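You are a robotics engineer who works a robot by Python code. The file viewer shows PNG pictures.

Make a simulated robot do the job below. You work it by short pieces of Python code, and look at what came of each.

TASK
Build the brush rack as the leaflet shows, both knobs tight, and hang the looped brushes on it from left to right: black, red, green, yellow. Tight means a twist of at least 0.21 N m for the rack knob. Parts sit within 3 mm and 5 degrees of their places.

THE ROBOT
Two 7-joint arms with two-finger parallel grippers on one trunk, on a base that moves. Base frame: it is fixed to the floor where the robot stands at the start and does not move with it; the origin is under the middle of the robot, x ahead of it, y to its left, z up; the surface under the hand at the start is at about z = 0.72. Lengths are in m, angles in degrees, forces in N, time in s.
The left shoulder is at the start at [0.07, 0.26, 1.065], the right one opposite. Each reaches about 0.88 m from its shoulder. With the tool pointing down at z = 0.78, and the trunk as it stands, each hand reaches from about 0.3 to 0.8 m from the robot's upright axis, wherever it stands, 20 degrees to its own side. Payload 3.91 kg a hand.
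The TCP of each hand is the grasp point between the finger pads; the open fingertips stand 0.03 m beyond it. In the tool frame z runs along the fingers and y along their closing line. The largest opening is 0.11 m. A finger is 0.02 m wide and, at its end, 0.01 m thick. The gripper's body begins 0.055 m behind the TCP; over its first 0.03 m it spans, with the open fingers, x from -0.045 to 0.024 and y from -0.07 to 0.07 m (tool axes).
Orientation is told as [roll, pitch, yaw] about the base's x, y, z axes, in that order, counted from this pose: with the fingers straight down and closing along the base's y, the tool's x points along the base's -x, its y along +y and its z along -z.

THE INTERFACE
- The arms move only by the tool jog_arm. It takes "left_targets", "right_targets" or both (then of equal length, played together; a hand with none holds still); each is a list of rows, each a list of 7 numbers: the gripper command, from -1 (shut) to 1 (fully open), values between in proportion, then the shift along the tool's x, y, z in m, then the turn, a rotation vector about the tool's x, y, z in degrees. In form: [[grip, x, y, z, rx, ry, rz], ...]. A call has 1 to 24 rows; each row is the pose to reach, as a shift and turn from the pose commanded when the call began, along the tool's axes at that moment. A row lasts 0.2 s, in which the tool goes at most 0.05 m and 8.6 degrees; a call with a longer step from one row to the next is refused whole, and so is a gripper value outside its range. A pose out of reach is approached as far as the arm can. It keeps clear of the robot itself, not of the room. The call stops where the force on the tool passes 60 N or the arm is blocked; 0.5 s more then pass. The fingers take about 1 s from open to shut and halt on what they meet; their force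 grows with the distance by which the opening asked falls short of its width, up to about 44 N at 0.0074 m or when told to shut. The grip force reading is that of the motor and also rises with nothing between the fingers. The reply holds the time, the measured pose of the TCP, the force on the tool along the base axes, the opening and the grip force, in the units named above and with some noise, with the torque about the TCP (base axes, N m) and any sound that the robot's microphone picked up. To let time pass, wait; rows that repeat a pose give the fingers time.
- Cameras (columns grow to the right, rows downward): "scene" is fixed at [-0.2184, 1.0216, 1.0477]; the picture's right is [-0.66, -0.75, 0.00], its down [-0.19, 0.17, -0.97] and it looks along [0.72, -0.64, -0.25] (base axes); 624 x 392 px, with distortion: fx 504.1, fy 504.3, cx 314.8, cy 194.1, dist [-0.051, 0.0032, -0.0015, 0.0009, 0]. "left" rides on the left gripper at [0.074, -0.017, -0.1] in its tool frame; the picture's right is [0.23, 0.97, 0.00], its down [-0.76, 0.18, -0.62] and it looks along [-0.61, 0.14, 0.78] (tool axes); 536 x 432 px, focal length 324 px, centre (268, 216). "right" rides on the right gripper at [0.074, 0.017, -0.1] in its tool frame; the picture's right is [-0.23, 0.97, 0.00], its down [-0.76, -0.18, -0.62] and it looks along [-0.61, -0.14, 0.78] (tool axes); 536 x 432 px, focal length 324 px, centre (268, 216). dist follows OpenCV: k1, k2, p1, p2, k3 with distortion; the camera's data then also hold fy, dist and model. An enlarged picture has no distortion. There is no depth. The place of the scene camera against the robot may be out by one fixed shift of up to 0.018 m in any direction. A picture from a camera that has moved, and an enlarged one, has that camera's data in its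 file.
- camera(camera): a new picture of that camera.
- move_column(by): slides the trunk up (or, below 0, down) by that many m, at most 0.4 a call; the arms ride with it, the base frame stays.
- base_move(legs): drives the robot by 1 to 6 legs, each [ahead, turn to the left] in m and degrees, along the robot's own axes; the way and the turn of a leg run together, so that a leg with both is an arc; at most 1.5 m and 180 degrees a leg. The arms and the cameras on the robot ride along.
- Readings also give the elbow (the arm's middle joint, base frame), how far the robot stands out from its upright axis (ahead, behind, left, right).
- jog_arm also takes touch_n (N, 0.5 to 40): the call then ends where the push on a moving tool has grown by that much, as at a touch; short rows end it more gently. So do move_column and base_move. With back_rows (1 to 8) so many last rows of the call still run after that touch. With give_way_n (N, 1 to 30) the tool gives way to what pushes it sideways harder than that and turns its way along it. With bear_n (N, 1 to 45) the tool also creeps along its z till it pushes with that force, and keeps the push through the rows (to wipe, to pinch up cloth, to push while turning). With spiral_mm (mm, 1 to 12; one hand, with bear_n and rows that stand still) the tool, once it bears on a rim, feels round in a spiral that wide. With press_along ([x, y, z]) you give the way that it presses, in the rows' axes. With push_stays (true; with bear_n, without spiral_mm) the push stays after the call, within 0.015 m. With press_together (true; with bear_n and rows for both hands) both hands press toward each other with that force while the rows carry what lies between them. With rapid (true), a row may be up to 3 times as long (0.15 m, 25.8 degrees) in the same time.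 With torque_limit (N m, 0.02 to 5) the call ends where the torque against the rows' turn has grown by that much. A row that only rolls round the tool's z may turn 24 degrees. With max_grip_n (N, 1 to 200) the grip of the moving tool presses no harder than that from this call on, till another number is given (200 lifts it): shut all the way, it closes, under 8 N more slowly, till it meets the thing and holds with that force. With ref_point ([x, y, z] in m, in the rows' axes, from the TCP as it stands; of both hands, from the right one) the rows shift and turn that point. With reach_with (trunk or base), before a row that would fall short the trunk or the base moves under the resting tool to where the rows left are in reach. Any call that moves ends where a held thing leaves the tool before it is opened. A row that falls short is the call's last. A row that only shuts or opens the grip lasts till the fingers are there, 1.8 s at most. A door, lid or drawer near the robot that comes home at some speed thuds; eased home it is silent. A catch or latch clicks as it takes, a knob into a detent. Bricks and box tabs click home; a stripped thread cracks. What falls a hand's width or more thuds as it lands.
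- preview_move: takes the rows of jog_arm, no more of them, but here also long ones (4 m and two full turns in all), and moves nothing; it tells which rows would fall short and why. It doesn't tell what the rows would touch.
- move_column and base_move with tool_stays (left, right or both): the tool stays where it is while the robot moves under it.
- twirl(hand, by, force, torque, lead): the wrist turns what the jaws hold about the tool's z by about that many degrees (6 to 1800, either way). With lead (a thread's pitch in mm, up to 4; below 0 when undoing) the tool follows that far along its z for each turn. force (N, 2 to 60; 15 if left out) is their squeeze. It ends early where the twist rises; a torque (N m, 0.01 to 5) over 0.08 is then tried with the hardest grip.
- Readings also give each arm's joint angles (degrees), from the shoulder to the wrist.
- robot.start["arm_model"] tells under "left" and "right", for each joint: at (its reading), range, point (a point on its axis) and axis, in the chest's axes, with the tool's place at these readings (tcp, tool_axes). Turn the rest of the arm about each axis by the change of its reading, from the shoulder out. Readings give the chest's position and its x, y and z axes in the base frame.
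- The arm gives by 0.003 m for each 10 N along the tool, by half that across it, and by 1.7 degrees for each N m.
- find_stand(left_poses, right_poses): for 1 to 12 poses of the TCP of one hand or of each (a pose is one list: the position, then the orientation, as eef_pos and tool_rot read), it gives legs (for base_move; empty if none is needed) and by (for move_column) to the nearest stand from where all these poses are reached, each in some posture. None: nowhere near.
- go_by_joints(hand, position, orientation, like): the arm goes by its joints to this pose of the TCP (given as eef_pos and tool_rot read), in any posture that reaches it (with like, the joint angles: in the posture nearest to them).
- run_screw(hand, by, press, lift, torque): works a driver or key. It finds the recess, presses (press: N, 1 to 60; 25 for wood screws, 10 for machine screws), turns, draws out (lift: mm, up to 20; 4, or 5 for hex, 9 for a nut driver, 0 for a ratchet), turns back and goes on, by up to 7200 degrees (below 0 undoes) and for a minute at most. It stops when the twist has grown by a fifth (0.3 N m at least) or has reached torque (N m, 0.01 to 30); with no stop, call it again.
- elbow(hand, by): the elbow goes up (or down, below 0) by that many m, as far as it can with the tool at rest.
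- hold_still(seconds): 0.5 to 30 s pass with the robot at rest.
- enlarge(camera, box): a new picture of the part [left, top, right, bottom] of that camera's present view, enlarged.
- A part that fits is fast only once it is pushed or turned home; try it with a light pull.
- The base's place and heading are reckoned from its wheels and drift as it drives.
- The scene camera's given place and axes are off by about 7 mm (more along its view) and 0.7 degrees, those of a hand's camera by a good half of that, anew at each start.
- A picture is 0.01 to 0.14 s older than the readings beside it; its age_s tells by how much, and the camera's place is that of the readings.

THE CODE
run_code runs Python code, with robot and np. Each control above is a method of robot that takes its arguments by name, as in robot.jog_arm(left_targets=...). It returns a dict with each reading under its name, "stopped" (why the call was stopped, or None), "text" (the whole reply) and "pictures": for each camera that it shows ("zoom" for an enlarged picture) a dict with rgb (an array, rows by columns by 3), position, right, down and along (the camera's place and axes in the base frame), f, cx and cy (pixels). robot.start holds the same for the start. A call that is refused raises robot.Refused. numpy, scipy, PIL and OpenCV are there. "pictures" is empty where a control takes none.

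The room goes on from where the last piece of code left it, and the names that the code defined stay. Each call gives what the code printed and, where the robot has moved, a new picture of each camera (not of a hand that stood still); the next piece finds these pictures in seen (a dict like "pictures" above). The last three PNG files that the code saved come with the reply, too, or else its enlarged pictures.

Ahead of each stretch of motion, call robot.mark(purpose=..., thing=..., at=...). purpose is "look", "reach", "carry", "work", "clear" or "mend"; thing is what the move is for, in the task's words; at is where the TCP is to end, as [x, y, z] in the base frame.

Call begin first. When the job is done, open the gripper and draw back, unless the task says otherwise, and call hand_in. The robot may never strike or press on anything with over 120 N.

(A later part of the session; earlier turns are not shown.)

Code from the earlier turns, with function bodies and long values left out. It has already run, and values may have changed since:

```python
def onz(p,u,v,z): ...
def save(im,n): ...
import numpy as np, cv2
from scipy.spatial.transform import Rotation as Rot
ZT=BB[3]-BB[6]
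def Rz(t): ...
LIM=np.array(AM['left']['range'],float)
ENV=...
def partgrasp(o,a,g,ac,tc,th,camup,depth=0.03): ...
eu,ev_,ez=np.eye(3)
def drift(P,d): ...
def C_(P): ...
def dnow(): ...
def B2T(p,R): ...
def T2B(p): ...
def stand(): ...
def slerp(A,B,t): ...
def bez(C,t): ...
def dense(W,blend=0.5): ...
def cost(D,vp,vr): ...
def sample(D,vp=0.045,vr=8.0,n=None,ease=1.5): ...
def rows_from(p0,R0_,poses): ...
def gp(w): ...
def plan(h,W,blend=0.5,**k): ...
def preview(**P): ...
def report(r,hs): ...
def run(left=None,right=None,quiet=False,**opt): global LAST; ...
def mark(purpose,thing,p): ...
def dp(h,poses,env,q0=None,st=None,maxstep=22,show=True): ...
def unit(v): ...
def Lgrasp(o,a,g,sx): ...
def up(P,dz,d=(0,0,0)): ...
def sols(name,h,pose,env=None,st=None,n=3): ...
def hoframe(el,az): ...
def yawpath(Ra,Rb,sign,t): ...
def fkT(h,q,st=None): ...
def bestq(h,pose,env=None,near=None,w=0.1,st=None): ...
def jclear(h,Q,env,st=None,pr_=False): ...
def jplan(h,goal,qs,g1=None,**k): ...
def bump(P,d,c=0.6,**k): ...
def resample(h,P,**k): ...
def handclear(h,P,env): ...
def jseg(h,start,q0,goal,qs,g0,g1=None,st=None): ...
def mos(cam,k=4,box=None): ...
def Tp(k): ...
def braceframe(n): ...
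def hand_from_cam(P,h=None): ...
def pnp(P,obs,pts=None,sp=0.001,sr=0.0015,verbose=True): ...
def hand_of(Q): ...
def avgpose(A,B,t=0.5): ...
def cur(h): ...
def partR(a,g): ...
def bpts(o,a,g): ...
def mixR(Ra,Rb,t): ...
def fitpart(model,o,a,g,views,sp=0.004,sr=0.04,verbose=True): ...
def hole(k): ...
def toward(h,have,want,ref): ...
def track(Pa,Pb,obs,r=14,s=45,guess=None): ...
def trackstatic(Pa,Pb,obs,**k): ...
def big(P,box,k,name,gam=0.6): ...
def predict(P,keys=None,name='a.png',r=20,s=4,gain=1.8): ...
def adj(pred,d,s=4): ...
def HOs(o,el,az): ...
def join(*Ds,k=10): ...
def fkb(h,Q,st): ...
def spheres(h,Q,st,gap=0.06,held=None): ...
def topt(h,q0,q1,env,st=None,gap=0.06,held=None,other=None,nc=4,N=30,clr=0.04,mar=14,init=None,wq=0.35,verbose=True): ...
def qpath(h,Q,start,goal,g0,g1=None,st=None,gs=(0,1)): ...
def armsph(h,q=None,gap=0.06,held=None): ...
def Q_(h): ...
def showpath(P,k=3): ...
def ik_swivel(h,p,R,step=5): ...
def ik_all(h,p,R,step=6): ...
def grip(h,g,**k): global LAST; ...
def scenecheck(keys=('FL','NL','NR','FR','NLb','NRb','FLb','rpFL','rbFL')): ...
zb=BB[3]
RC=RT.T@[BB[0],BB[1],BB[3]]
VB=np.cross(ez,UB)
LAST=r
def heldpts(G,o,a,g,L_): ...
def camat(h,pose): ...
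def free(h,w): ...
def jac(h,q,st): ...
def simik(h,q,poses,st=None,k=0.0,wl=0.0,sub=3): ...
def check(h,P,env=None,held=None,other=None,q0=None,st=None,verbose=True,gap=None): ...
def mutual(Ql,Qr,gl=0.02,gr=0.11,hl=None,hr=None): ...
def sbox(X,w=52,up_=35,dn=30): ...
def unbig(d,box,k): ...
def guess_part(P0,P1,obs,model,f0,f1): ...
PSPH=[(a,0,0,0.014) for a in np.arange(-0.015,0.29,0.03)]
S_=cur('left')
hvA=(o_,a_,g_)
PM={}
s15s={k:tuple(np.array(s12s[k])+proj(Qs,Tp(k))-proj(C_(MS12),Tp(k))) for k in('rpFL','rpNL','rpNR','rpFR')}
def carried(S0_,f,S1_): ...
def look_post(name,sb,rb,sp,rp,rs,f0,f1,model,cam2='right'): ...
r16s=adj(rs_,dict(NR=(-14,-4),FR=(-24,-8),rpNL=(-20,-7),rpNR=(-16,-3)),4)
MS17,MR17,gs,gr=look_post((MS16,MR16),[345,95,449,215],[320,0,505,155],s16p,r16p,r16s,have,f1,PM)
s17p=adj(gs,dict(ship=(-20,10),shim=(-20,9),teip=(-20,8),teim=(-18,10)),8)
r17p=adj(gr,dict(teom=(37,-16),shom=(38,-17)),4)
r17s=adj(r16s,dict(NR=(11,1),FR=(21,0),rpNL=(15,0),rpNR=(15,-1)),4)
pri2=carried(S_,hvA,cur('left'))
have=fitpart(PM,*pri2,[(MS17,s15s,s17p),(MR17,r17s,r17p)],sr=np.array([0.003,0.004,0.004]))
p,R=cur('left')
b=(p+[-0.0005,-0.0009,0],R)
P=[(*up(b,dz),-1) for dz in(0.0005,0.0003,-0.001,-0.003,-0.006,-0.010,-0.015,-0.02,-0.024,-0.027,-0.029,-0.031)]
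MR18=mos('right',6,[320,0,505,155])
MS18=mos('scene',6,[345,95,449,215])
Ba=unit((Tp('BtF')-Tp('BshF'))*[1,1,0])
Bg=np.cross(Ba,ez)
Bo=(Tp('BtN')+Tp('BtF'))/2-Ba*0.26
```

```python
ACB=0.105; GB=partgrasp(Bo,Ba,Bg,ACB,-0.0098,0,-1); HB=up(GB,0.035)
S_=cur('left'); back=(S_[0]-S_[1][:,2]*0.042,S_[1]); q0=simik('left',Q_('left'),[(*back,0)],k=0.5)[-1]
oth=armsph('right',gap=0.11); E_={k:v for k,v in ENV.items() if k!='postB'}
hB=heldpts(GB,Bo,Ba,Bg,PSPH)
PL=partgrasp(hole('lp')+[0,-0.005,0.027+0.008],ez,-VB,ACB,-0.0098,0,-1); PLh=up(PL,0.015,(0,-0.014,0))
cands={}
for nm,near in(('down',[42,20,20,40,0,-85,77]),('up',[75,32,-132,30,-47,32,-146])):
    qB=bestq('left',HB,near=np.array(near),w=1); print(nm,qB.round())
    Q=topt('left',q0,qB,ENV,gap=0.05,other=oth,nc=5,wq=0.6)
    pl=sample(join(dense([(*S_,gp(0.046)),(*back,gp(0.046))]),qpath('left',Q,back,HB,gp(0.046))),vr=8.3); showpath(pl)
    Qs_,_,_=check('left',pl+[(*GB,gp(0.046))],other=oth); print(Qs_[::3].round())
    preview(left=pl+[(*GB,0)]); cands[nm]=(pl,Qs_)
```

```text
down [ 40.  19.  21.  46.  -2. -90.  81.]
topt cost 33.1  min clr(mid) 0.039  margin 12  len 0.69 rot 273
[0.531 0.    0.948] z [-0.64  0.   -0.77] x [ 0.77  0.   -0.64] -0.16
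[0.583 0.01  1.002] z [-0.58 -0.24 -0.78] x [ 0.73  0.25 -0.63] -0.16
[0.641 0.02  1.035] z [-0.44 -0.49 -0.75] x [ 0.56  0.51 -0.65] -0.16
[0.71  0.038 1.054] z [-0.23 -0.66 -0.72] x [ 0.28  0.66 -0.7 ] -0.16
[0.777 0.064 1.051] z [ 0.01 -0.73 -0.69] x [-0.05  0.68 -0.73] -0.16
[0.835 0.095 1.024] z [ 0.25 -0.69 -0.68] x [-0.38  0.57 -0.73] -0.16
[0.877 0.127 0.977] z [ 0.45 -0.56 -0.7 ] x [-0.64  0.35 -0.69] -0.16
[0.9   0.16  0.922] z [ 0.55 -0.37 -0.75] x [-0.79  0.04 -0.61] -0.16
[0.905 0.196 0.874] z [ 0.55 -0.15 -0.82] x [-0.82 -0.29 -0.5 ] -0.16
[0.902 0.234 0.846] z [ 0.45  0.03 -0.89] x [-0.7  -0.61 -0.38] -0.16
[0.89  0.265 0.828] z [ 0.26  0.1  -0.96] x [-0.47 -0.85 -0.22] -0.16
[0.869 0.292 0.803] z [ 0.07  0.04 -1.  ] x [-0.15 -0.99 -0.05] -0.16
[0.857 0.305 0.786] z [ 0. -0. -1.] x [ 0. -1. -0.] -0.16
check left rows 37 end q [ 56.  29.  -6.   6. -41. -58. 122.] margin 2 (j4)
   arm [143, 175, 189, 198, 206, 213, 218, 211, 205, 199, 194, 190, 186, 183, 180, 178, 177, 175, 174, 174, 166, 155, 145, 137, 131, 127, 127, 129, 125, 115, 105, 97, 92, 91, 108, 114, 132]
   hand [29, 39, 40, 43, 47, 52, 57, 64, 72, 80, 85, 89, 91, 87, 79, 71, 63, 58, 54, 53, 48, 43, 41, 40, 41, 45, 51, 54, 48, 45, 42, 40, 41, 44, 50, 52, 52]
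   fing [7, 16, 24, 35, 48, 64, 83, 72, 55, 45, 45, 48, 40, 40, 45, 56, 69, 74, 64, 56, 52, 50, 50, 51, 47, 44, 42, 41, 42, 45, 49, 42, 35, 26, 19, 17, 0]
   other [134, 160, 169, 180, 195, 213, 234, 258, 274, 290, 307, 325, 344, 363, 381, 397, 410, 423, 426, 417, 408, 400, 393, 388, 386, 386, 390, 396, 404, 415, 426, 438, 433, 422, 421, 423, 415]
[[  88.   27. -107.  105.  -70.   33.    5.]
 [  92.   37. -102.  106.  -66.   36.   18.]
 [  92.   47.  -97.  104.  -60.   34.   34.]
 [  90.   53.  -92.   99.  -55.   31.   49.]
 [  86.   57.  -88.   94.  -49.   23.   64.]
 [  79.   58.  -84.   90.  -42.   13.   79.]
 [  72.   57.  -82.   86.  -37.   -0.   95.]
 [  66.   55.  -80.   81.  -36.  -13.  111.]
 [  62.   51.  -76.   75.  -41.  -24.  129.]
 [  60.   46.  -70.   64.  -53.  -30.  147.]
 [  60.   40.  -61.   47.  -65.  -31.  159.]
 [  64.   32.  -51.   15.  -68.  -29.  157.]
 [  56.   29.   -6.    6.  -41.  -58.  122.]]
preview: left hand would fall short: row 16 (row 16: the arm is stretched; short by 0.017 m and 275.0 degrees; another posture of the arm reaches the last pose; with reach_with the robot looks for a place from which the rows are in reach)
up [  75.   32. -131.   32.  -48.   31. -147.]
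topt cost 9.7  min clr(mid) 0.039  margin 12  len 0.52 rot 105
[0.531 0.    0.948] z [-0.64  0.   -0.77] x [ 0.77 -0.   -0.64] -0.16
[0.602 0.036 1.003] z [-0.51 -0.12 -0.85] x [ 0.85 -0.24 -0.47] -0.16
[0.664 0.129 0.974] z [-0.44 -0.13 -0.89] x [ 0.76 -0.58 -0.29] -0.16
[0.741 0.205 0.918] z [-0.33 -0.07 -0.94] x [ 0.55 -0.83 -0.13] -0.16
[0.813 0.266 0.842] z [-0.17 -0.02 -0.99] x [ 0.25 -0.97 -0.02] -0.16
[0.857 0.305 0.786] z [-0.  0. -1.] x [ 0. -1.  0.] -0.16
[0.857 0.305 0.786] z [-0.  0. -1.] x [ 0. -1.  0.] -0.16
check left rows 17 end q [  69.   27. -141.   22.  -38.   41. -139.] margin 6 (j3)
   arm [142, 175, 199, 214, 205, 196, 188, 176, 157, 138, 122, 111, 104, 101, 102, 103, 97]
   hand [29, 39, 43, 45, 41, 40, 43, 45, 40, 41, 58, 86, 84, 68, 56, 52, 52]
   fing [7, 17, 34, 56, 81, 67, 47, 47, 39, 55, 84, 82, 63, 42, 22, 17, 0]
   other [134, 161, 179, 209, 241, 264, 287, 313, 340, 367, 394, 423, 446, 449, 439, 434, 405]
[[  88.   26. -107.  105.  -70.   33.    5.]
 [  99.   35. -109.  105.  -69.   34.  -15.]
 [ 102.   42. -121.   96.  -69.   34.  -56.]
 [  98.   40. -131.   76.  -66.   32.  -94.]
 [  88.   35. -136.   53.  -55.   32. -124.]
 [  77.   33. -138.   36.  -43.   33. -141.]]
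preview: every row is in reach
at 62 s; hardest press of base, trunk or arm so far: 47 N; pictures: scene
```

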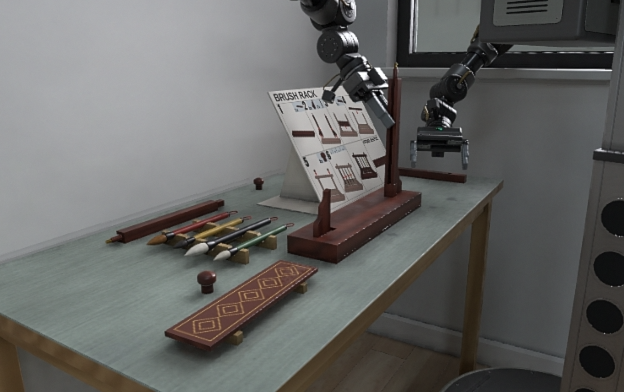

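```python
GB=partgrasp(Bo,Ba,Bg,ACB,-0.0098,0,1); HB=up(GB,0.04); hB=heldpts(GB,Bo,Ba,Bg,PSPH)
PL=partgrasp(hole('lp')+[0,-0.005,0.027+0.008],ez,-VB,ACB,-0.0098,0,1); PLh=up(PL,0.015,(0,-0.014,0))
qB=bestq('left',HB,near=np.array([75,32,-125,32,-50,32,30]),w=1); print(qB.round())
Q=topt('left',q0,qB,ENV,gap=0.05,other=oth,nc=5,wq=0.6,clr=0.05)
pl=sample(join(dense([(*S_,gp(0.046)),(*back,gp(0.046))]),qpath('left',Q,back,HB,gp(0.046))),vr=8.3); showpath(pl)
Qs_,_,_=check('left',pl+[(*GB,gp(0.046))],other=oth); print(Qs_[::3].round())
preview(left=pl+[(*GB,0)])
Q2=topt('left',Qs_[-2],bestq('left',PLh),E_,gap=0.022,held=hB,other=oth,nc=5,wq=0.6,clr=0.05)
car=sample(join(dense([(*GB,-1),(*HB,-1)]),qpath('left',Q2,HB,PLh,-1),dense([(*PLh,-1),(*PL,-1)])),vr=8.2,ease=2); showpath(car)
Qc,_,_=check('left',car,E_,held=hB,other=oth,q0=Qs_[-1]); print(Qc[::3].round())
preview(left=pl+[(*GB,0)]*2+car);
```

```text
-0.06 -0.99] x [ 0.14  0.99 -0.07] -0.16
[0.857 0.305 0.791] z [-0. -0. -1.] x [-0.  1.  0.] -0.16
check left rows 16 end q [  66.   25. -139.   14.  -41.   43.   36.] margin 8 (j3)
   arm [143, 177, 208, 227, 221, 205, 190, 175, 156, 136, 118, 103, 94, 91, 91, 87]
   hand [29, 42, 56, 61, 70, 60, 49, 57, 73, 87, 108, 90, 70, 56, 52, 52]
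   fing [7, 17, 42, 75, 98, 73, 52, 56, 78, 110, 107, 81, 53, 28, 21, 0]
   other [134, 165, 201, 243, 275, 309, 343, 375, 404, 429, 446, 467, 456, 434, 423, 393]
[[  88.   27. -107.  105.  -70.   33.    5.]
 [ 100.   39. -109.  107.  -73.   34.   11.]
 [ 102.   51. -117.   96.  -75.   33.    9.]
 [  95.   49. -121.   74.  -70.   27.   13.]
 [  81.   38. -121.   43.  -61.   26.   20.]
 [  66.   25. -139.   14.  -41.   43.   36.]]
preview: every row is in reach
topt cost 4073.0  min clr(mid) -0.090  margin -8  len 3.48 rot 793
[0.857 0.305 0.762] z [ 0. -0. -1.] x [-0.  1. -0.] -1.0
[0.821 0.327 0.849] z [ 0.05 -0.3  -0.95] x [ 0.11  0.95 -0.29] -1.0
[0.785 0.326 0.968] z [ 0.25 -0.6  -0.76] x [ 0.27  0.8  -0.54] -1.0
[0.743 0.324 1.095] z [ 0.44 -0.78 -0.45] x [ 0.39  0.61 -0.69] -1.0
[0.712 0.348 1.198] z [ 0.54 -0.84 -0.06] x [ 0.44  0.35 -0.83] -1.0
[0.718 0.428 1.241] z [ 0.58 -0.79  0.22] x [ 0.35 -0.01 -0.94] -1.0
[0.776 0.494 1.196] z [ 0.58 -0.82 -0.03] x [-0.01  0.03 -1.  ] -1.0
[0.844 0.441 1.16 ] z [ 0.47 -0.77 -0.43] x [-0.2   0.38 -0.9 ] -1.0
[0.893 0.328 1.111] z [ 0.37 -0.74 -0.56] x [-0.15  0.55 -0.82] -1.0
[0.908 0.217 1.037] z [ 0.32 -0.82 -0.47] x [-0.06  0.48 -0.87] -1.0
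[0.9   0.138 0.93 ] z [ 0.38 -0.88 -0.28] x [-0.03  0.29 -0.96] -1.0
[0.868 0.11  0.804] z [ 0.56 -0.81 -0.2 ] x [-0.09  0.19 -0.98] -1.0
[0.807 0.106 0.684] z [ 0.69 -0.66 -0.29] x [-0.2   0.21 -0.96] -1.0
[0.722 0.104 0.581] z [ 0.72 -0.52 -0.47] x [-0.36  0.3  -0.88] -1.0
[0.616 0.096 0.5  ] z [ 0.63 -0.4  -0.66] x [-0.51  0.42 -0.75] -1.0
[0.495 0.078 0.445] z [ 0.46 -0.33 -0.83] x [-0.61  0.56 -0.56] -1.0
[0.366 0.051 0.427] z [ 0.2  -0.32 -0.93] x [-0.59  0.72 -0.37] -1.0
[0.249 0.023 0.452] z [-0.08 -0.37 -0.93] x [-0.35  0.88 -0.32] -1.0
[0.186 0.025 0.5  ] z [-0.26 -0.42 -0.87] x [ 0.    0.9  -0.43] -1.0
[0.162 0.061 0.546] z [-0.34 -0.42 -0.84] x [ 0.38  0.76 -0.53] -1.0
[0.153 0.117 0.587] z [-0.38 -0.37 -0.85] x [ 0.7   0.49 -0.52] -1.0
[0.151 0.181 0.627] z [-0.38 -0.28 -0.88] x [ 0.89  0.14 -0.43] -1.0
[0.155 0.244 0.669] z [-0.36 -0.15 -0.92] x [ 0.92 -0.25 -0.31] -1.0
[0.167 0.3   0.713] z [-0.31 -0.03 -0.95] x [ 0.76 -0.61 -0.23] -1.0
[0.191 0.338 0.757] z [-0.22  0.07 -0.97] x [ 0.46 -0.87 -0.17] -1.0
[0.245 0.32  0.793] z [-0.08 -0.03 -1.  ] x [ 0.13 -0.99  0.02] -1.0
[0.298 0.225 0.812] z [-0.03 -0.42 -0.91] x [ 0.17 -0.89  0.41] -1.0
[0.336 0.156 0.836] z [-0.01 -0.72 -0.7 ] x [ 0.4  -0.64  0.65] -1.0
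[0.378 0.122 0.864] z [ 0.06 -0.89 -0.44] x [ 0.63 -0.31  0.71] -1.0
[0.429 0.133 0.893] z [ 0.17 -0.97 -0.16] x [0.79 0.04 0.61] -1.0
[0.46  0.227 0.947] z [ 0.13 -0.98  0.16] x [0.87 0.19 0.45] -1.0
[0.422 0.297 0.98 ] z [-0.14 -0.95  0.28] x [0.87 0.02 0.5 ] -1.0
[0.465 0.226 0.969] z [ 0.2  -0.89  0.41] x [0.75 0.41 0.52] -1.0
[0.498 0.188 0.96 ] z [ 0.52 -0.79  0.34] x [0.5  0.6  0.62] -1.0
[0.508 0.184 0.951] z [ 0.71 -0.68  0.16] x [0.29 0.49 0.82] -1.0
[0.507 0.199 0.942] z [ 0.84 -0.54 -0.02] x [0.16 0.21 0.96] -1.0
[0.506 0.225 0.924] z [ 0.97 -0.24 -0.08] x [ 0.09 -0.    1.  ] -1.0
[0.488 0.266 0.894] z [ 1. -0. -0.] x [ 0. -0.  1.] -1.0
[0.488 0.266 0.894] z [ 1. -0. -0.] x [ 0. -0.  1.] -1.0
check left rows 112 end q [ -35.   44.  -53.  123.   83.   10. -160.] margin -2 (j7)
   arm [97, 92, 110, 133, 162, 194, 229, 265, 300, 334, 362, 384, 388, 385, 381, 379, 373, 359, 340, 315, 268, 229, 200, 179, 163, 152, 144, 141, 144, 151, 165, 150, 128, 85, 47, 13, -13, -38, -49, -47, -62, -75, -83, -90, -96, -75, -54, -33, -15, 1, 15, 23, 30, 34, 36, 37, 40, 43, 48, 55, 62, 72, 83, 95, 108, 122, 136, 151, 167, 183, 200, 216, 234, 251, 266, 268, 255, 240, 226, 214, 203, 192, 183, 174, 165, 157, 151, 145, 143, 150, 166, 180, 185, 165, 150, 142, 139, 139, 141, 147, 156, 166, 177, 188, 198, 207, 213, 214, 207, 197, 184, 178]
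   hand [52, 58, 74, 90, 106, 123, 142, 162, 183, 203, 222, 237, 247, 252, 251, 242, 225, 204, 183, 160, 134, 104, 79, 59, 45, 35, 28, 25, 26, 31, 40, 52, 18, -1, -38, -75, -62, -66, -82, -93, -79, -62, -52, -43, -33, -29, -28, -26, -22, -3, 19, 36, 49, 58, 64, 68, 71, 73, 74, 76, 77, 69, 62, 56, 51, 48, 49, 56, 67, 80, 95, 111, 114, 119, 124, 130, 131, 132, 132, 129, 123, 118, 112, 106, 100, 95, 85, 70, 53, 38, 44, 60, 83, 79, 65, 56, 50, 48, 48, 50, 51, 52, 54, 57, 62, 69, 76, 81, 82, 85, 86, 83]
   fing [11, 41, 49, 72, 107, 147, 167, 178, 181, 195, 218, 230, 237, 240, 238, 229, 211, 190, 170, 151, 129, 105, 84, 68, 57, 49, 44, 42, 43, 45, 50, 57, 66, 63, 28, -13, -51, -44, -9, 21, 50, 78, 100, 120, 140, 153, 162, 170, 171, 169, 169, 169, 172, 172, 173, 172, 171, 170, 170, 170, 171, 173, 175, 177, 178, 178, 174, 169, 164, 157, 151, 144, 138, 125, 110, 93, 79, 72, 70, 73, 80, 89, 99, 108, 107, 107, 109, 106, 117, 113, 107, 118, 139, 142, 131, 126, 125, 127, 130, 132, 132, 131, 128, 124, 120, 115, 109, 102, 90, 76, 58, 49]
   held [10, 35, 38, 43, 55, 76, 88, 116, 136, 143, 151, 158, 164, 168, 171, 173, 175, 178, 178, 147, 118, 89, 68, 55, 47, 44, 43, 45, 47, 50, 20, -23, -62, -50, -62, -55, -54, -64, -55, -54, -38, -3, 28, 57, 85, 108, 126, 143, 151, 153, 148, 143, 148, 156, 171, 187, 197, 193, 180, 164, 144, 124, 102, 81, 60, 41, 27, 22, 27, 34, 43, 52, 61, 69, 77, 84, 86, 70, 59, 53, 50, 48, 48, 26, 23, 41, 67, 85, 108, 136, 130, 137, 155, 159, 152, 149, 150, 137, 108, 88, 78, 78, 86, 78, 68, 59, 52, 45, 36, 26, 11, 3]
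   other [400, 434, 435, 431, 432, 439, 451, 470, 490, 508, 532, 564, 598, 623, 631, 635, 626, 619, 617, 617, 605, 595, 586, 577, 567, 557, 545, 532, 504, 469, 435, 405, 379, 356, 338, 323, 311, 300, 292, 285, 283, 281, 282, 282, 280, 285, 291, 293, 294, 290, 286, 284, 282, 284, 286, 291, 298, 299, 305, 313, 324, 336, 347, 358, 371, 386, 401, 393, 383, 375, 368, 362, 357, 350, 335, 307, 269, 235, 212, 200, 200, 195, 198, 205, 212, 219, 226, 235, 252, 282, 326, 377, 419, 416, 384, 341, 301, 267, 240, 221, 212, 211, 217, 228, 244, 264, 285, 305, 314, 313, 322, 327]
[[  69.   27. -133.   17.  -47.   39.   31.]
 [  74.   55.  -99.   53.  -59.   21.   12.]
 [  72.   78.  -85.   82.  -48.   27.   16.]
 [  69.   96.  -82.  102.  -20.   34.   30.]
 [  76.  106.  -92.  107.   11.   40.   52.]
 [  91.  105. -111.   93.   37.   49.   87.]
 [  92.   94. -113.   65.   34.   65.  106.]
 [ 108.   78. -107.   53.  -51.   59.   45.]
 [  98.   68. -102.   59.  -45.   48.   48.]
 [  79.   61.  -91.   62.  -29.   43.   53.]
 [  55.   51.  -78.   60.   -7.   40.   56.]
 [  36.   40.  -68.   51.    9.   34.   56.]
 [  25.   30.  -64.   43.   18.   27.   53.]
 [  17.   22.  -63.   36.   21.   19.   50.]
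 [  10.   15.  -64.   31.   21.   11.   46.]
 [   5.   12.  -68.   31.   17.    1.   42.]
 [   0.   12.  -74.   40.    9.  -10.   37.]
 [  -2.   15.  -82.   53.   -2.  -16.   30.]
 [  -0.   21.  -91.   68.   -7.  -17.   18.]
 [   3.   29.  -99.   81.   -7.  -20.   -0.]
 [   5.   38. -105.   94.   -6.  -25.  -23.]
 [   7.   47. -110.  104.   -5.  -32.  -47.]
 [   7.   56. -112.  114.   -4.  -40.  -73.]
 [   5.   65. -112.  122.   -2.  -49. -101.]
 [   1.   74. -109.  130.    9.  -56. -137.]
 [  -5.   80. -104.  138.   24.  -53. -174.]
 [   1.   80.  -96.  139.   12.  -34. -163.]
 [   4.   78.  -91.  137.   10.  -14. -145.]
 [   5.   76.  -88.  132.   14.    5. -126.]
 [   2.   76.  -84.  123.   26.   26. -103.]
 [  -4.   80.  -79.  109.   48.   59.  -70.]
 [ -13.   80.  -73.   98.   74.   84.  -45.]
 [ -12.   71.  -72.  106.   69.   65.  -63.]
 [ -13.   67.  -71.  115.   65.   43.  -88.]
 [ -17.   67.  -71.  124.   65.   26. -115.]
 [ -22.   67.  -71.  131.   69.   13. -141.]
 [ -28.   55.  -65.  133.   79.    4. -164.]
 [ -35.   44.  -53.  123.   83.   10. -160.]]
preview: every row is in reach
at 62 s; hardest press of base, trunk or arm so far: 47 N; pictures: scene
```

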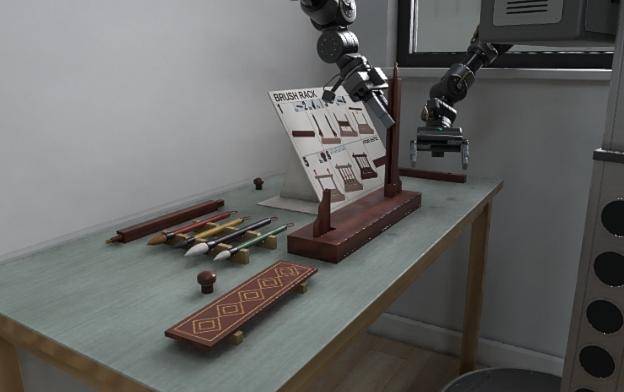

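```python
FAR={'x':([9,9,9],[.1,.1,.1],None)}
def topt2(h,q0,q1,env,**k):
    kk={**k,'verbose':False,'other':None}; Q=topt(h,q0,q1,FAR,**kk); return topt(h,q0,q1,env,**{**k,'init':Q})
Q2=topt2('left',Qs_[-2],bestq('left',PLh),E_,gap=0.022,held=hB,other=oth,nc=5,wq=0.6,clr=0.05)
car=sample(join(dense([(*GB,-1),(*HB,-1)]),qpath('left',Q2,HB,PLh,-1),dense([(*PLh,-1),(*PL,-1)])),vr=8.2,ease=2); print(len(car))
if len(car)<40:
    showpath(car); Qc,_,_=check('left',car,E_,held=hB,other=oth,q0=Qs_[-1]); print(Qc[::3].round())
    preview(left=pl+[(*GB,0)]*2+car+[(*up(PL,-0.036,(0,0.005,0)),-1)]*2)
```

```text
topt cost 21.1  min clr(mid) 0.050  margin 6  len 0.44 rot 141
21
[0.857 0.305 0.762] z [ 0. -0. -1.] x [-0.  1. -0.] -1.0
[0.857 0.317 0.813] z [ 0.22 -0.09 -0.97] x [ 0.22  0.98 -0.04] -1.0
[0.828 0.319 0.833] z [ 0.5  -0.18 -0.85] x [0.43 0.9  0.06] -1.0
[0.787 0.299 0.859] z [ 0.71 -0.2  -0.67] x [0.54 0.77 0.35] -1.0
[0.728 0.282 0.893] z [ 0.87 -0.2  -0.45] x [0.48 0.59 0.65] -1.0
[0.639 0.275 0.924] z [ 0.96 -0.16 -0.22] x [0.27 0.35 0.9 ] -1.0
[0.519 0.258 0.918] z [ 1.   -0.04 -0.03] x [0.03 0.07 1.  ] -1.0
[0.488 0.266 0.894] z [ 1. -0. -0.] x [-0.  0.  1.] -1.0
check left rows 21 end q [ -25.   48.  -69.  122.   95.    8. -160.] margin -19 (j5)
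   arm [96, 91, 110, 137, 168, 201, 226, 231, 208, 184, 161, 139, 121, 108, 107, 123, 151, 180, 183, 181, 176]
   hand [52, 52, 56, 68, 85, 102, 101, 102, 103, 105, 109, 116, 109, 93, 74, 58, 49, 52, 72, 84, 83]
   fing [11, 42, 55, 59, 58, 58, 60, 65, 71, 80, 91, 105, 119, 133, 132, 136, 112, 89, 73, 58, 49]
   held [10, 41, 52, 54, 51, 50, 50, 51, 52, 50, 50, 50, 50, 50, 50, 52, 52, 42, 25, 9, 3]
   other [400, 431, 447, 440, 432, 423, 413, 402, 390, 379, 369, 361, 356, 354, 353, 352, 346, 336, 324, 323, 327]
[[  69.   27. -133.   17.  -47.   39.   31.]
 [  72.   51. -102.   56.  -49.    4.   13.]
 [  65.   67.  -99.   83.  -26.  -11.   -0.]
 [  57.   75. -100.  101.    1.  -27.  -25.]
 [  43.   77. -103.  114.   42.  -35.  -67.]
 [  21.   70. -103.  126.   86.  -24. -120.]
 [ -11.   53.  -86.  129.  103.    3. -160.]]
preview: every row is in reach
at 62 s; hardest press of base, trunk or arm so far: 47 N; pictures: scene
```

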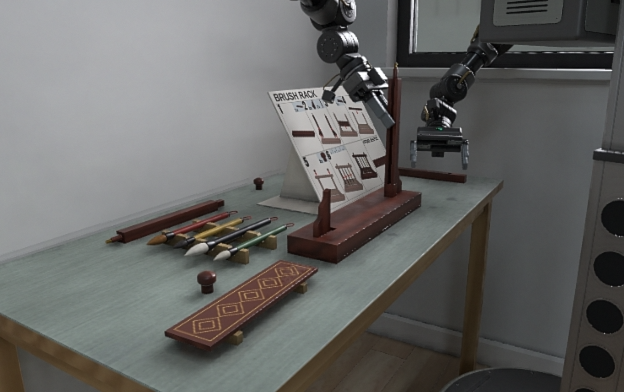

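```python
def simik(h,q,poses,st=None,k=0.5,wl=0.0,sub=3):
    st=st or stand(); q=np.array(q,float); out=[]; p0,Ra=fkb(h,q[None],st)[:2]; prev=(p0[0],Ra[0],0); mid=LIM.mean(1); half=(LIM[:,1]-LIM[:,0])/2
    for ps in poses:
        for j in range(1,sub+1):
            tg=slerp(prev,(ps[0],ps[1],0),j/sub)
            for it in range(3):
                J,p,R=jac(h,q,st); e=np.r_[tg[0]-p,Rot.from_matrix(tg[1]@R.T).as_rotvec()]
                x=(q-mid)/half; w=np.ones(7)
                for rep in range(2):
                    Wi=np.diag(w); Jp=Wi@J.T@np.linalg.inv(J@Wi@J.T+1e-5*np.eye(6)); dq=np.degrees(Jp@e)
                    if it==0: dq=dq+(np.eye(7)-Jp@J)@(-k*x**5*10)
                    over=np.abs((q+dq-mid)/half)>0.985
                    if not over.any(): break
                    w[over]=1e-4
                q=np.clip(q+dq,LIM[:,0],LIM[:,1])
        prev=(ps[0],ps[1],0); out.append(q.copy())
    return np.array(out)
Qc,_,_=check('left',car,E_,held=hB,other=oth,q0=Qs_[-1])
mark('clear','near post',back[0]); grip('left',gp(0.046))
mark('reach','far post',GB[0]); r=run(left=pl); print(HB[0])
ML19=mos('left',4); save((255*(ML19['rgb']/255)**.7).astype(np.uint8),'l.png')
```

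```text
check left rows 21 end q [ -37.   43.  -50.  123.   81.   10. -160.] margin 2 (j5)
   arm [96, 91, 110, 137, 168, 201, 226, 231, 208, 184, 161, 139, 121, 108, 107, 124, 152, 181, 184, 183, 178]
   hand [52, 52, 56, 68, 85, 102, 101, 102, 103, 105, 109, 116, 109, 93, 74, 58, 49, 52, 72, 84, 83]
   fing [11, 42, 55, 59, 58, 58, 60, 65, 71, 80, 91, 105, 119, 133, 132, 136, 112, 89, 73, 58, 49]
   held [10, 41, 52, 54, 51, 50, 50, 51, 52, 50, 50, 50, 50, 50, 50, 52, 52, 42, 25, 9, 3]
   other [400, 431, 447, 440, 432, 423, 413, 402, 390, 379, 369, 361, 356, 354, 353, 352, 346, 336, 324, 323, 327]
left T [ 0.5219 -0.001   0.9366] z [-0.641  0.002 -0.767] x [ 0.767  0.    -0.641] F [ 0.5  0.4 -0.4] Tq [-0.01 -0.03  0.05] gap 0.0455 gf 0.0 q [85.6, 26.5, -106.2, 105.7, -70.0, 31.2, 5.5]
clock 62.8 stopped None ["left joints allow a turn about the tool's z of: [180.0, -170.0]", 'hardest press of base, trunk or arm so far: 47 N', 'stops so far: 1']
left T [0.8572 0.3075 0.7892] z [-0.003 -0.003 -1.   ] x [-0.004  1.    -0.003] F [ 0.4 -0.1  0.2] Tq [-0.05 -0.02  0.06] gap 0.0455 gf 0.1 q [74.2, 32.1, -125.5, 28.0, -53.4, 29.5, 26.6]
clock 66.4 stopped None ["left joints allow a turn about the tool's z of: [220.0, -150.0]", 'hardest press of base, trunk or arm so far: 47 N', 'stops so far: 1']
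[0.8567 0.305  0.791 ]
at 66 s; hardest press of base, trunk or arm so far: 47 N; pictures: scene, left
```

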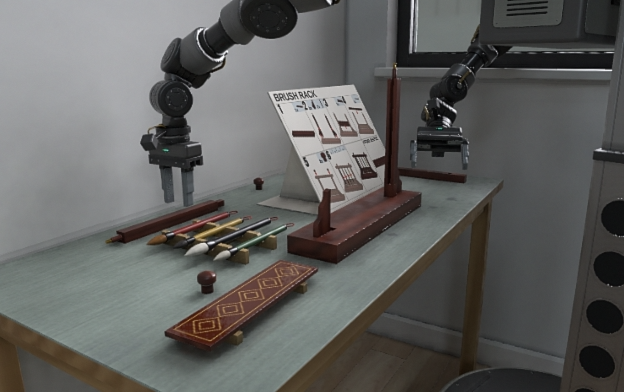

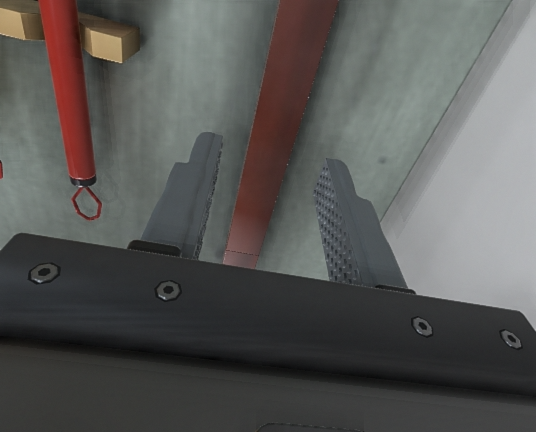

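View /workdir/runs/start0/l.png

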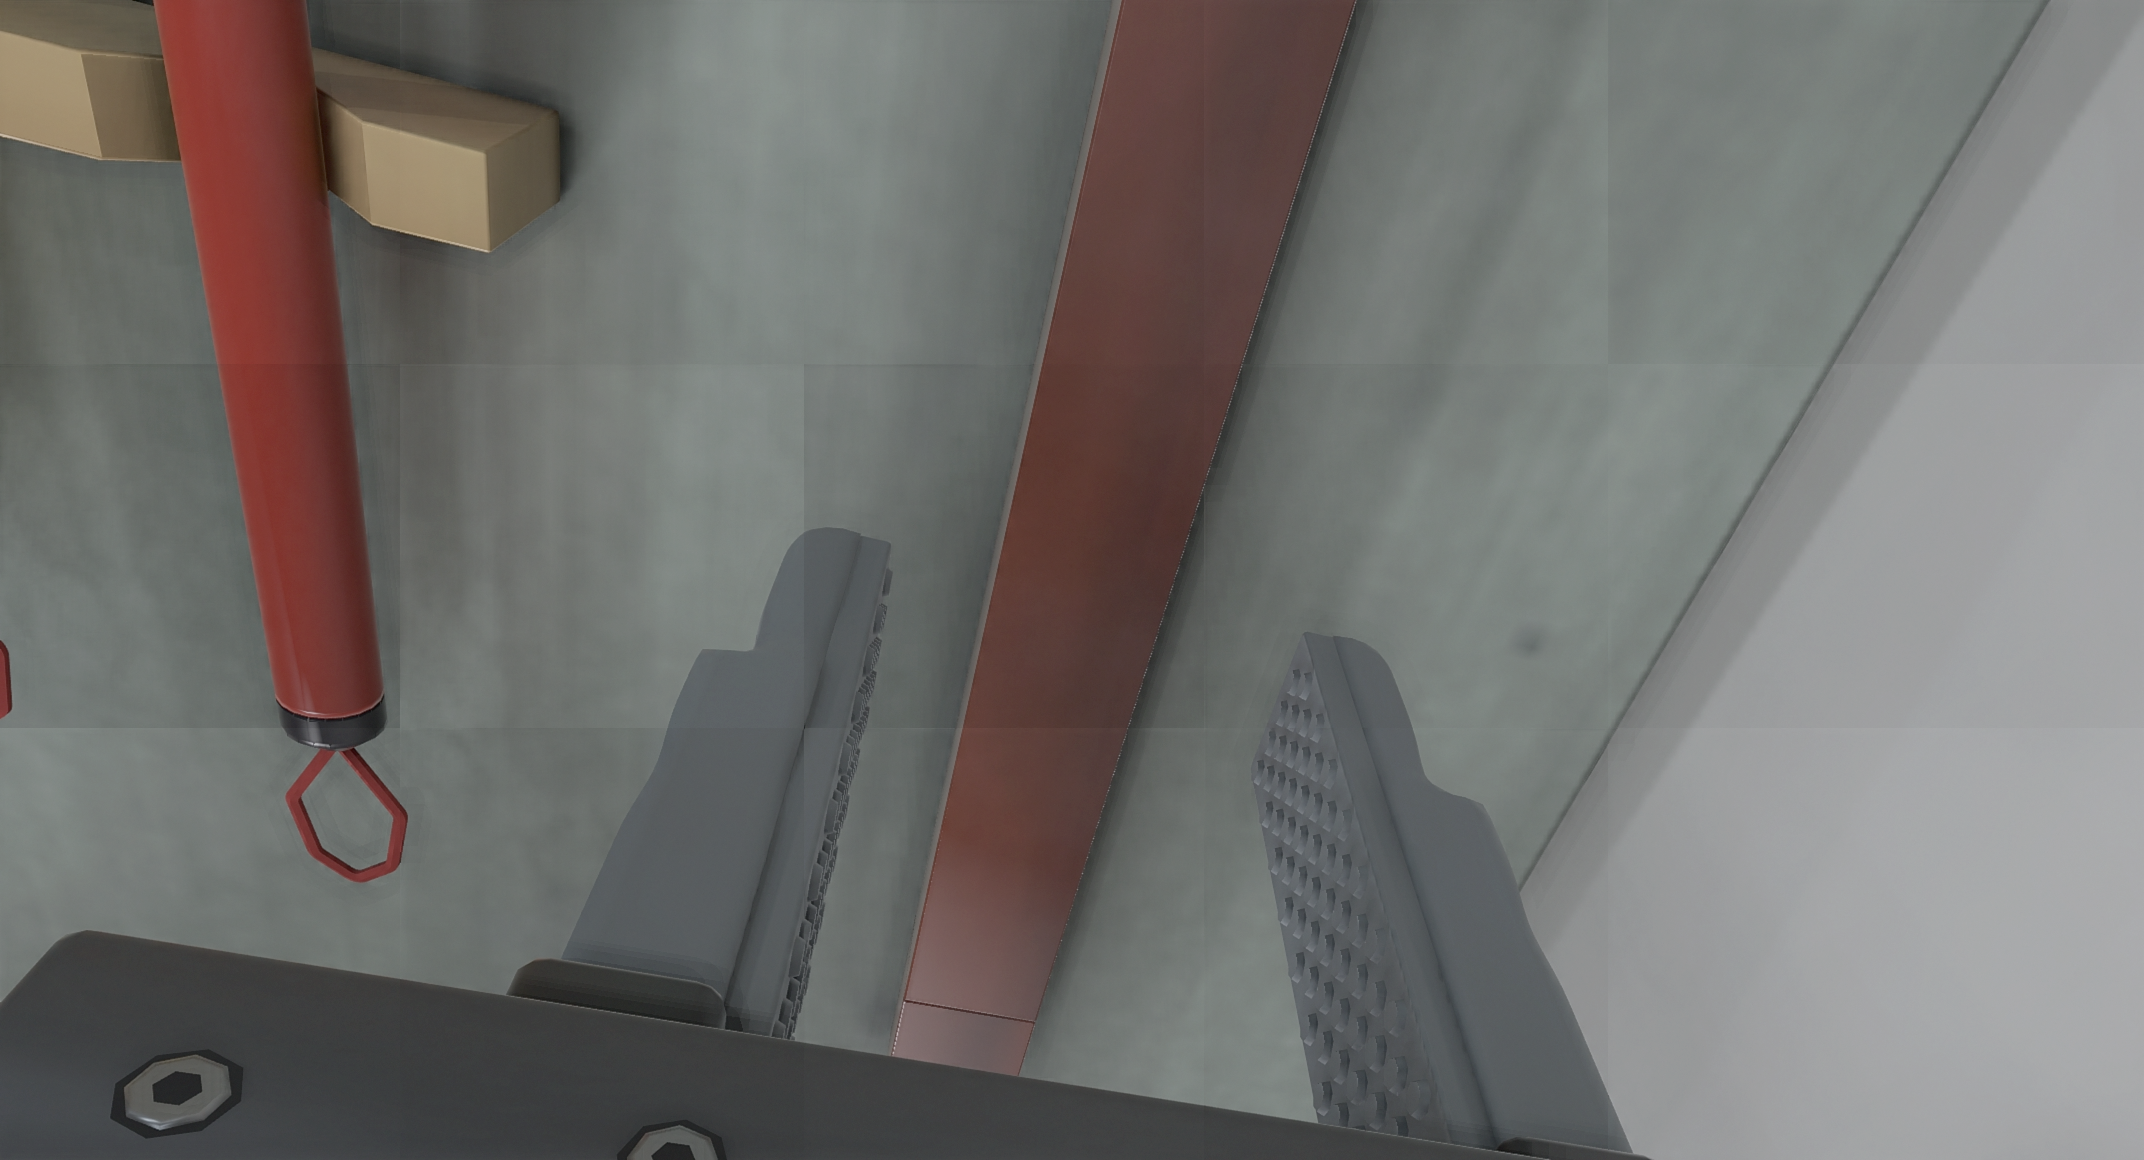

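```python
Q=C_(ML19); e=[onz(Q,*x,ZT+0.0218) for x in[(904,1000),(1120,0),(1035,1022),(1357,0)]]; print(np.round(e,4))
Ba=unit(e[1]-e[0]+e[3]-e[2]); Bg=np.cross(Ba,ez); Bo=(e[0]+e[2])/2-Ba*0.03; Bo[2]=ZT+0.0109; print(Ba,Bo)
GB=partgrasp(Bo,Ba,Bg,ACB,-0.009,0,1); P=plan('left',[GB],vp=0.02); r=preview(left=P)
if r['text'].startswith('every'): r=run(left=P); print(GB[0])
```

```text
[[0.8467 0.2306 0.7417]
 [0.8463 0.3687 0.7417]
 [0.8682 0.2306 0.7417]
 [0.8684 0.3739 0.7417]]
[-0.001  1.     0.   ] [0.8575 0.2006 0.7308]
preview: every row is in reach
left T [0.8567 0.3049 0.7513] z [-0.003 -0.003 -1.   ] x [-0.002  1.    -0.003] F [-0.3  0.1 -0.4] Tq [ 0.02 -0.01  0.01] gap 0.0455 gf 0.1 q [67.4, 25.7, -137.9, 15.8, -42.1, 42.5, 35.5]
clock 67.6 stopped None ["left joints allow a turn about the tool's z of: [220.0, -140.0]", 'hardest press of base, trunk or arm so far: 47 N', 'stops so far: 1']
[0.8574 0.3056 0.7518]
at 68 s; hardest press of base, trunk or arm so far: 47 N; pictures: scene, left
```

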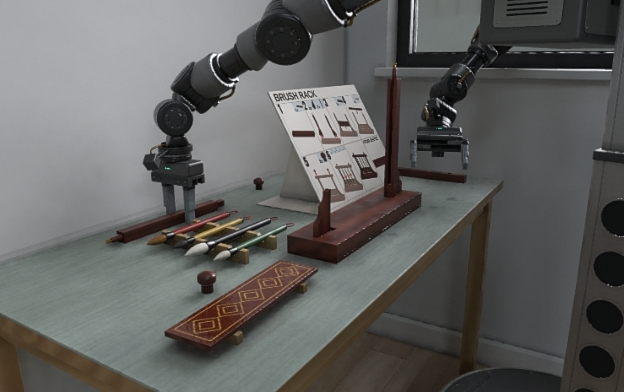

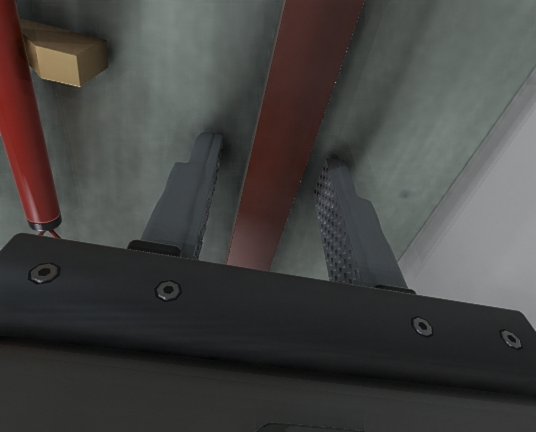

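```python
grip('left',-1); S_=cur('left')
g_=unit(S_[1][:,1]*[1,1,0])*np.sign(S_[1][0,1]); a_=np.cross(ez,g_); tip=S_[0]+S_[1][:,2]*0.02; o_=tip-a_*((tip-Bo)@a_); o_[2]=ZT+0.0109; hvB=(o_,a_,g_); print(hvB)
ENV.pop('postB'); hB=heldpts(S_,*hvB,PSPH)
PL=toward('left',hvB,(hole('lp')+[0,-0.006,0.027+0.008],ez,-VB),-0.027); PLh=up(PL,0.015,(0,-0.012,0)); HB=up(S_,0.04)
q0=simik('left',Q_('left'),[(*HB,0)])[-1]
Q2=topt2('left',q0,bestq('left',PLh),ENV,gap=0.022,held=hB,other=oth,nc=5,wq=1.0,clr=0.05,mar=18)
car=sample(join(dense([(*S_,-1),(*HB,-1)]),qpath('left',Q2,HB,PLh,-1),dense([(*PLh,-1),(*PL,-1)])),vr=8.0,ease=2.5); showpath(car)
Qc,d,m=check('left',car,ENV,held=hB,other=oth); print(Qc[::3].round())
r=preview(left=car); r=preview(left=car+[(*up(PL,-0.037,(0,0.006,0)),-1)]*2)
```

```text
left T [0.8572 0.3046 0.7512] z [ 0.004  0.    -1.   ] x [-0.001  1.     0.   ] F [ 0.2  0.  -1. ] Tq [-0.13  0.04  0.04] gap 0.0212 gf 43.8 q [67.5, 26.0, -135.7, 16.2, -43.5, 40.5, 33.7]
clock 68.7 stopped None ["left joints allow a turn about the tool's z of: [220.0, -140.0]", 'hardest press of base, trunk or arm so far: 47 N', 'stops so far: 1']
(array([0.8574, 0.2006, 0.7308]), array([-0.0014,  1.    ,  0.    ]), array([1.    , 0.0014, 0.    ]))
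turn deg [ 69.32 -69.28 -69.38] ref shift mm [-349.42   91.46   30.73]
topt cost 40.6  min clr(mid) 0.050  margin 7  len 0.46 rot 158
[0.857 0.305 0.76 ] z [ 0.  0. -1.] x [-0.  1.  0.] -1.0
[0.865 0.325 0.811] z [ 0.21 -0.09 -0.97] x [ 0.18  0.98 -0.05] -1.0
[0.837 0.329 0.822] z [ 0.5  -0.23 -0.84] x [ 0.38  0.93 -0.02] -1.0
[0.801 0.314 0.845] z [ 0.7  -0.32 -0.64] x [0.54 0.82 0.18] -1.0
[0.759 0.288 0.87 ] z [ 0.82 -0.36 -0.44] x [0.56 0.67 0.49] -1.0
[0.705 0.273 0.907] z [ 0.91 -0.34 -0.23] x [0.38 0.5  0.78] -1.0
[0.629 0.271 0.937] z [ 0.96 -0.26 -0.03] x [0.1  0.26 0.96] -1.0
[0.511 0.259 0.916] z [ 1.   -0.06  0.02] x [-0.02  0.02  1.  ] -1.0
[0.488 0.265 0.893] z [ 1.   -0.01  0.  ] x [-0.  0.  1.] -1.0
check left rows 24 end q [ -40.   42.  -45.  123.   77.   11. -161.] margin 2 (j5)
   arm [98, 94, 105, 129, 159, 193, 227, 223, 201, 181, 161, 141, 124, 109, 97, 91, 92, 102, 121, 151, 169, 180, 181, 178]
   hand [52, 51, 51, 59, 74, 92, 88, 86, 85, 85, 85, 88, 93, 93, 81, 74, 72, 72, 59, 49, 51, 74, 83, 82]
   fing [9, 35, 54, 58, 59, 59, 56, 57, 61, 66, 73, 82, 94, 108, 123, 123, 122, 127, 137, 115, 89, 72, 56, 48]
   held [8, 33, 48, 50, 51, 52, 50, 50, 50, 53, 51, 50, 50, 51, 53, 54, 56, 59, 62, 61, 47, 19, 8, 4]
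   other [402, 425, 455, 454, 448, 440, 429, 417, 405, 392, 381, 370, 361, 355, 352, 351, 353, 356, 359, 351, 338, 326, 325, 327]
[[  69.   27. -133.   19.  -46.   38.   31.]
 [  75.   49. -109.   52.  -46.   10.   16.]
 [  66.   66. -103.   78.  -21.   -4.    5.]
 [  56.   74. -103.   92.    6.  -12.  -17.]
 [  46.   76. -104.  102.   33.  -17.  -47.]
 [  34.   74. -104.  112.   62.  -19.  -85.]
 [  -1.   69.  -78.  122.   80.   -8. -126.]
 [ -36.   47.  -48.  127.   78.    8. -161.]]
preview: every row is in reach
preview: every row is in reach
at 69 s; hardest press of base, trunk or arm so far: 47 N; pictures: scene, left
```

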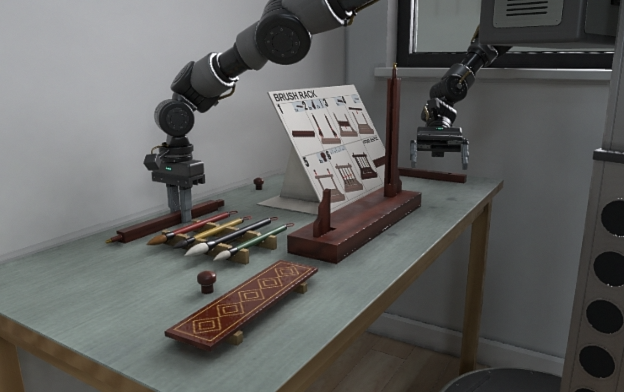

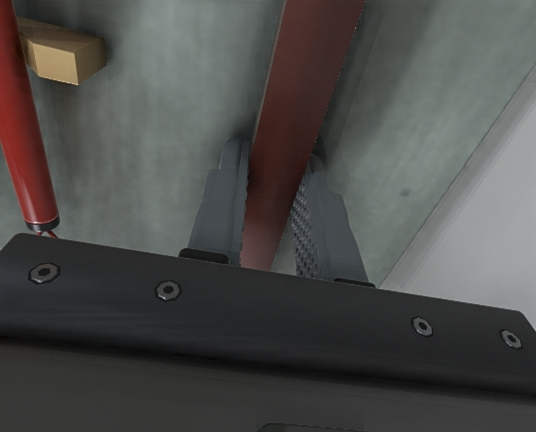

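```python
PLh=up(PL,0.02,(0.0,-0.025,0))
Q2=topt2('left',q0,bestq('left',PLh),ENV,gap=0.022,held=hB,other=oth,nc=5,wq=1.0,clr=0.055,mar=18)
car=sample(join(dense([(*S_,-1),(*HB,-1)]),qpath('left',Q2,HB,PLh,-1),dense([(*PLh,-1),(*PL,-1)])),vr=8.2,ease=2.5); print(len(car))
Qc,d,m=check('left',car,ENV,held=hB,other=oth)
r=preview(left=car)
if r['text'].startswith('every'):
    mark('carry','far post',PL[0]); r=run(left=car); print(PL[0])
    MS20=mos('scene',6,[275,50,379,250]); ML20=mos('left',4)
    save((255*(ML20['rgb']/255)**.7).astype(np.uint8),'l.png'); big(MS20,[0,0,624,1200],1.5,'s.png')
```

```text
topt cost 42.0  min clr(mid) 0.055  margin 3  len 0.47 rot 162
24
check left rows 24 end q [ -40.   42.  -45.  123.   77.   11. -161.] margin 2 (j5)
   arm [98, 94, 109, 135, 166, 201, 236, 226, 204, 184, 164, 144, 126, 110, 97, 90, 91, 103, 123, 158, 172, 186, 182, 178]
   hand [52, 53, 57, 67, 82, 102, 97, 95, 94, 94, 96, 98, 104, 94, 83, 75, 72, 73, 62, 53, 59, 84, 85, 82]
   fing [9, 35, 57, 62, 62, 60, 59, 62, 68, 75, 84, 94, 106, 120, 120, 114, 113, 120, 132, 115, 91, 76, 55, 48]
   held [8, 33, 52, 58, 58, 55, 55, 55, 55, 57, 56, 55, 55, 56, 58, 59, 61, 64, 68, 67, 50, 25, 11, 4]
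   other [402, 426, 452, 451, 447, 440, 429, 417, 404, 391, 378, 367, 358, 352, 348, 347, 349, 352, 349, 339, 325, 314, 322, 327]
preview: every row is in reach
left T [0.4904 0.266  0.8949] z [ 1.    -0.005 -0.003] x [0.003 0.    1.   ] F [-0.1 -0.1 -1.3] Tq [-0.01 -0.04  0.03] gap 0.0212 gf 43.7 q [-39.2, 42.0, -45.8, 123.3, 77.4, 10.1, -160.5]
clock 74.0 stopped None ["left joints allow a turn about the tool's z of: [10.0, -330.0]", 'hardest press of base, trunk or arm so far: 47 N', 'stops so far: 1']
[0.4877 0.2651 0.8927]
at 74 s; hardest press of base, trunk or arm so far: 47 N; pictures: scene, left, s.png
```

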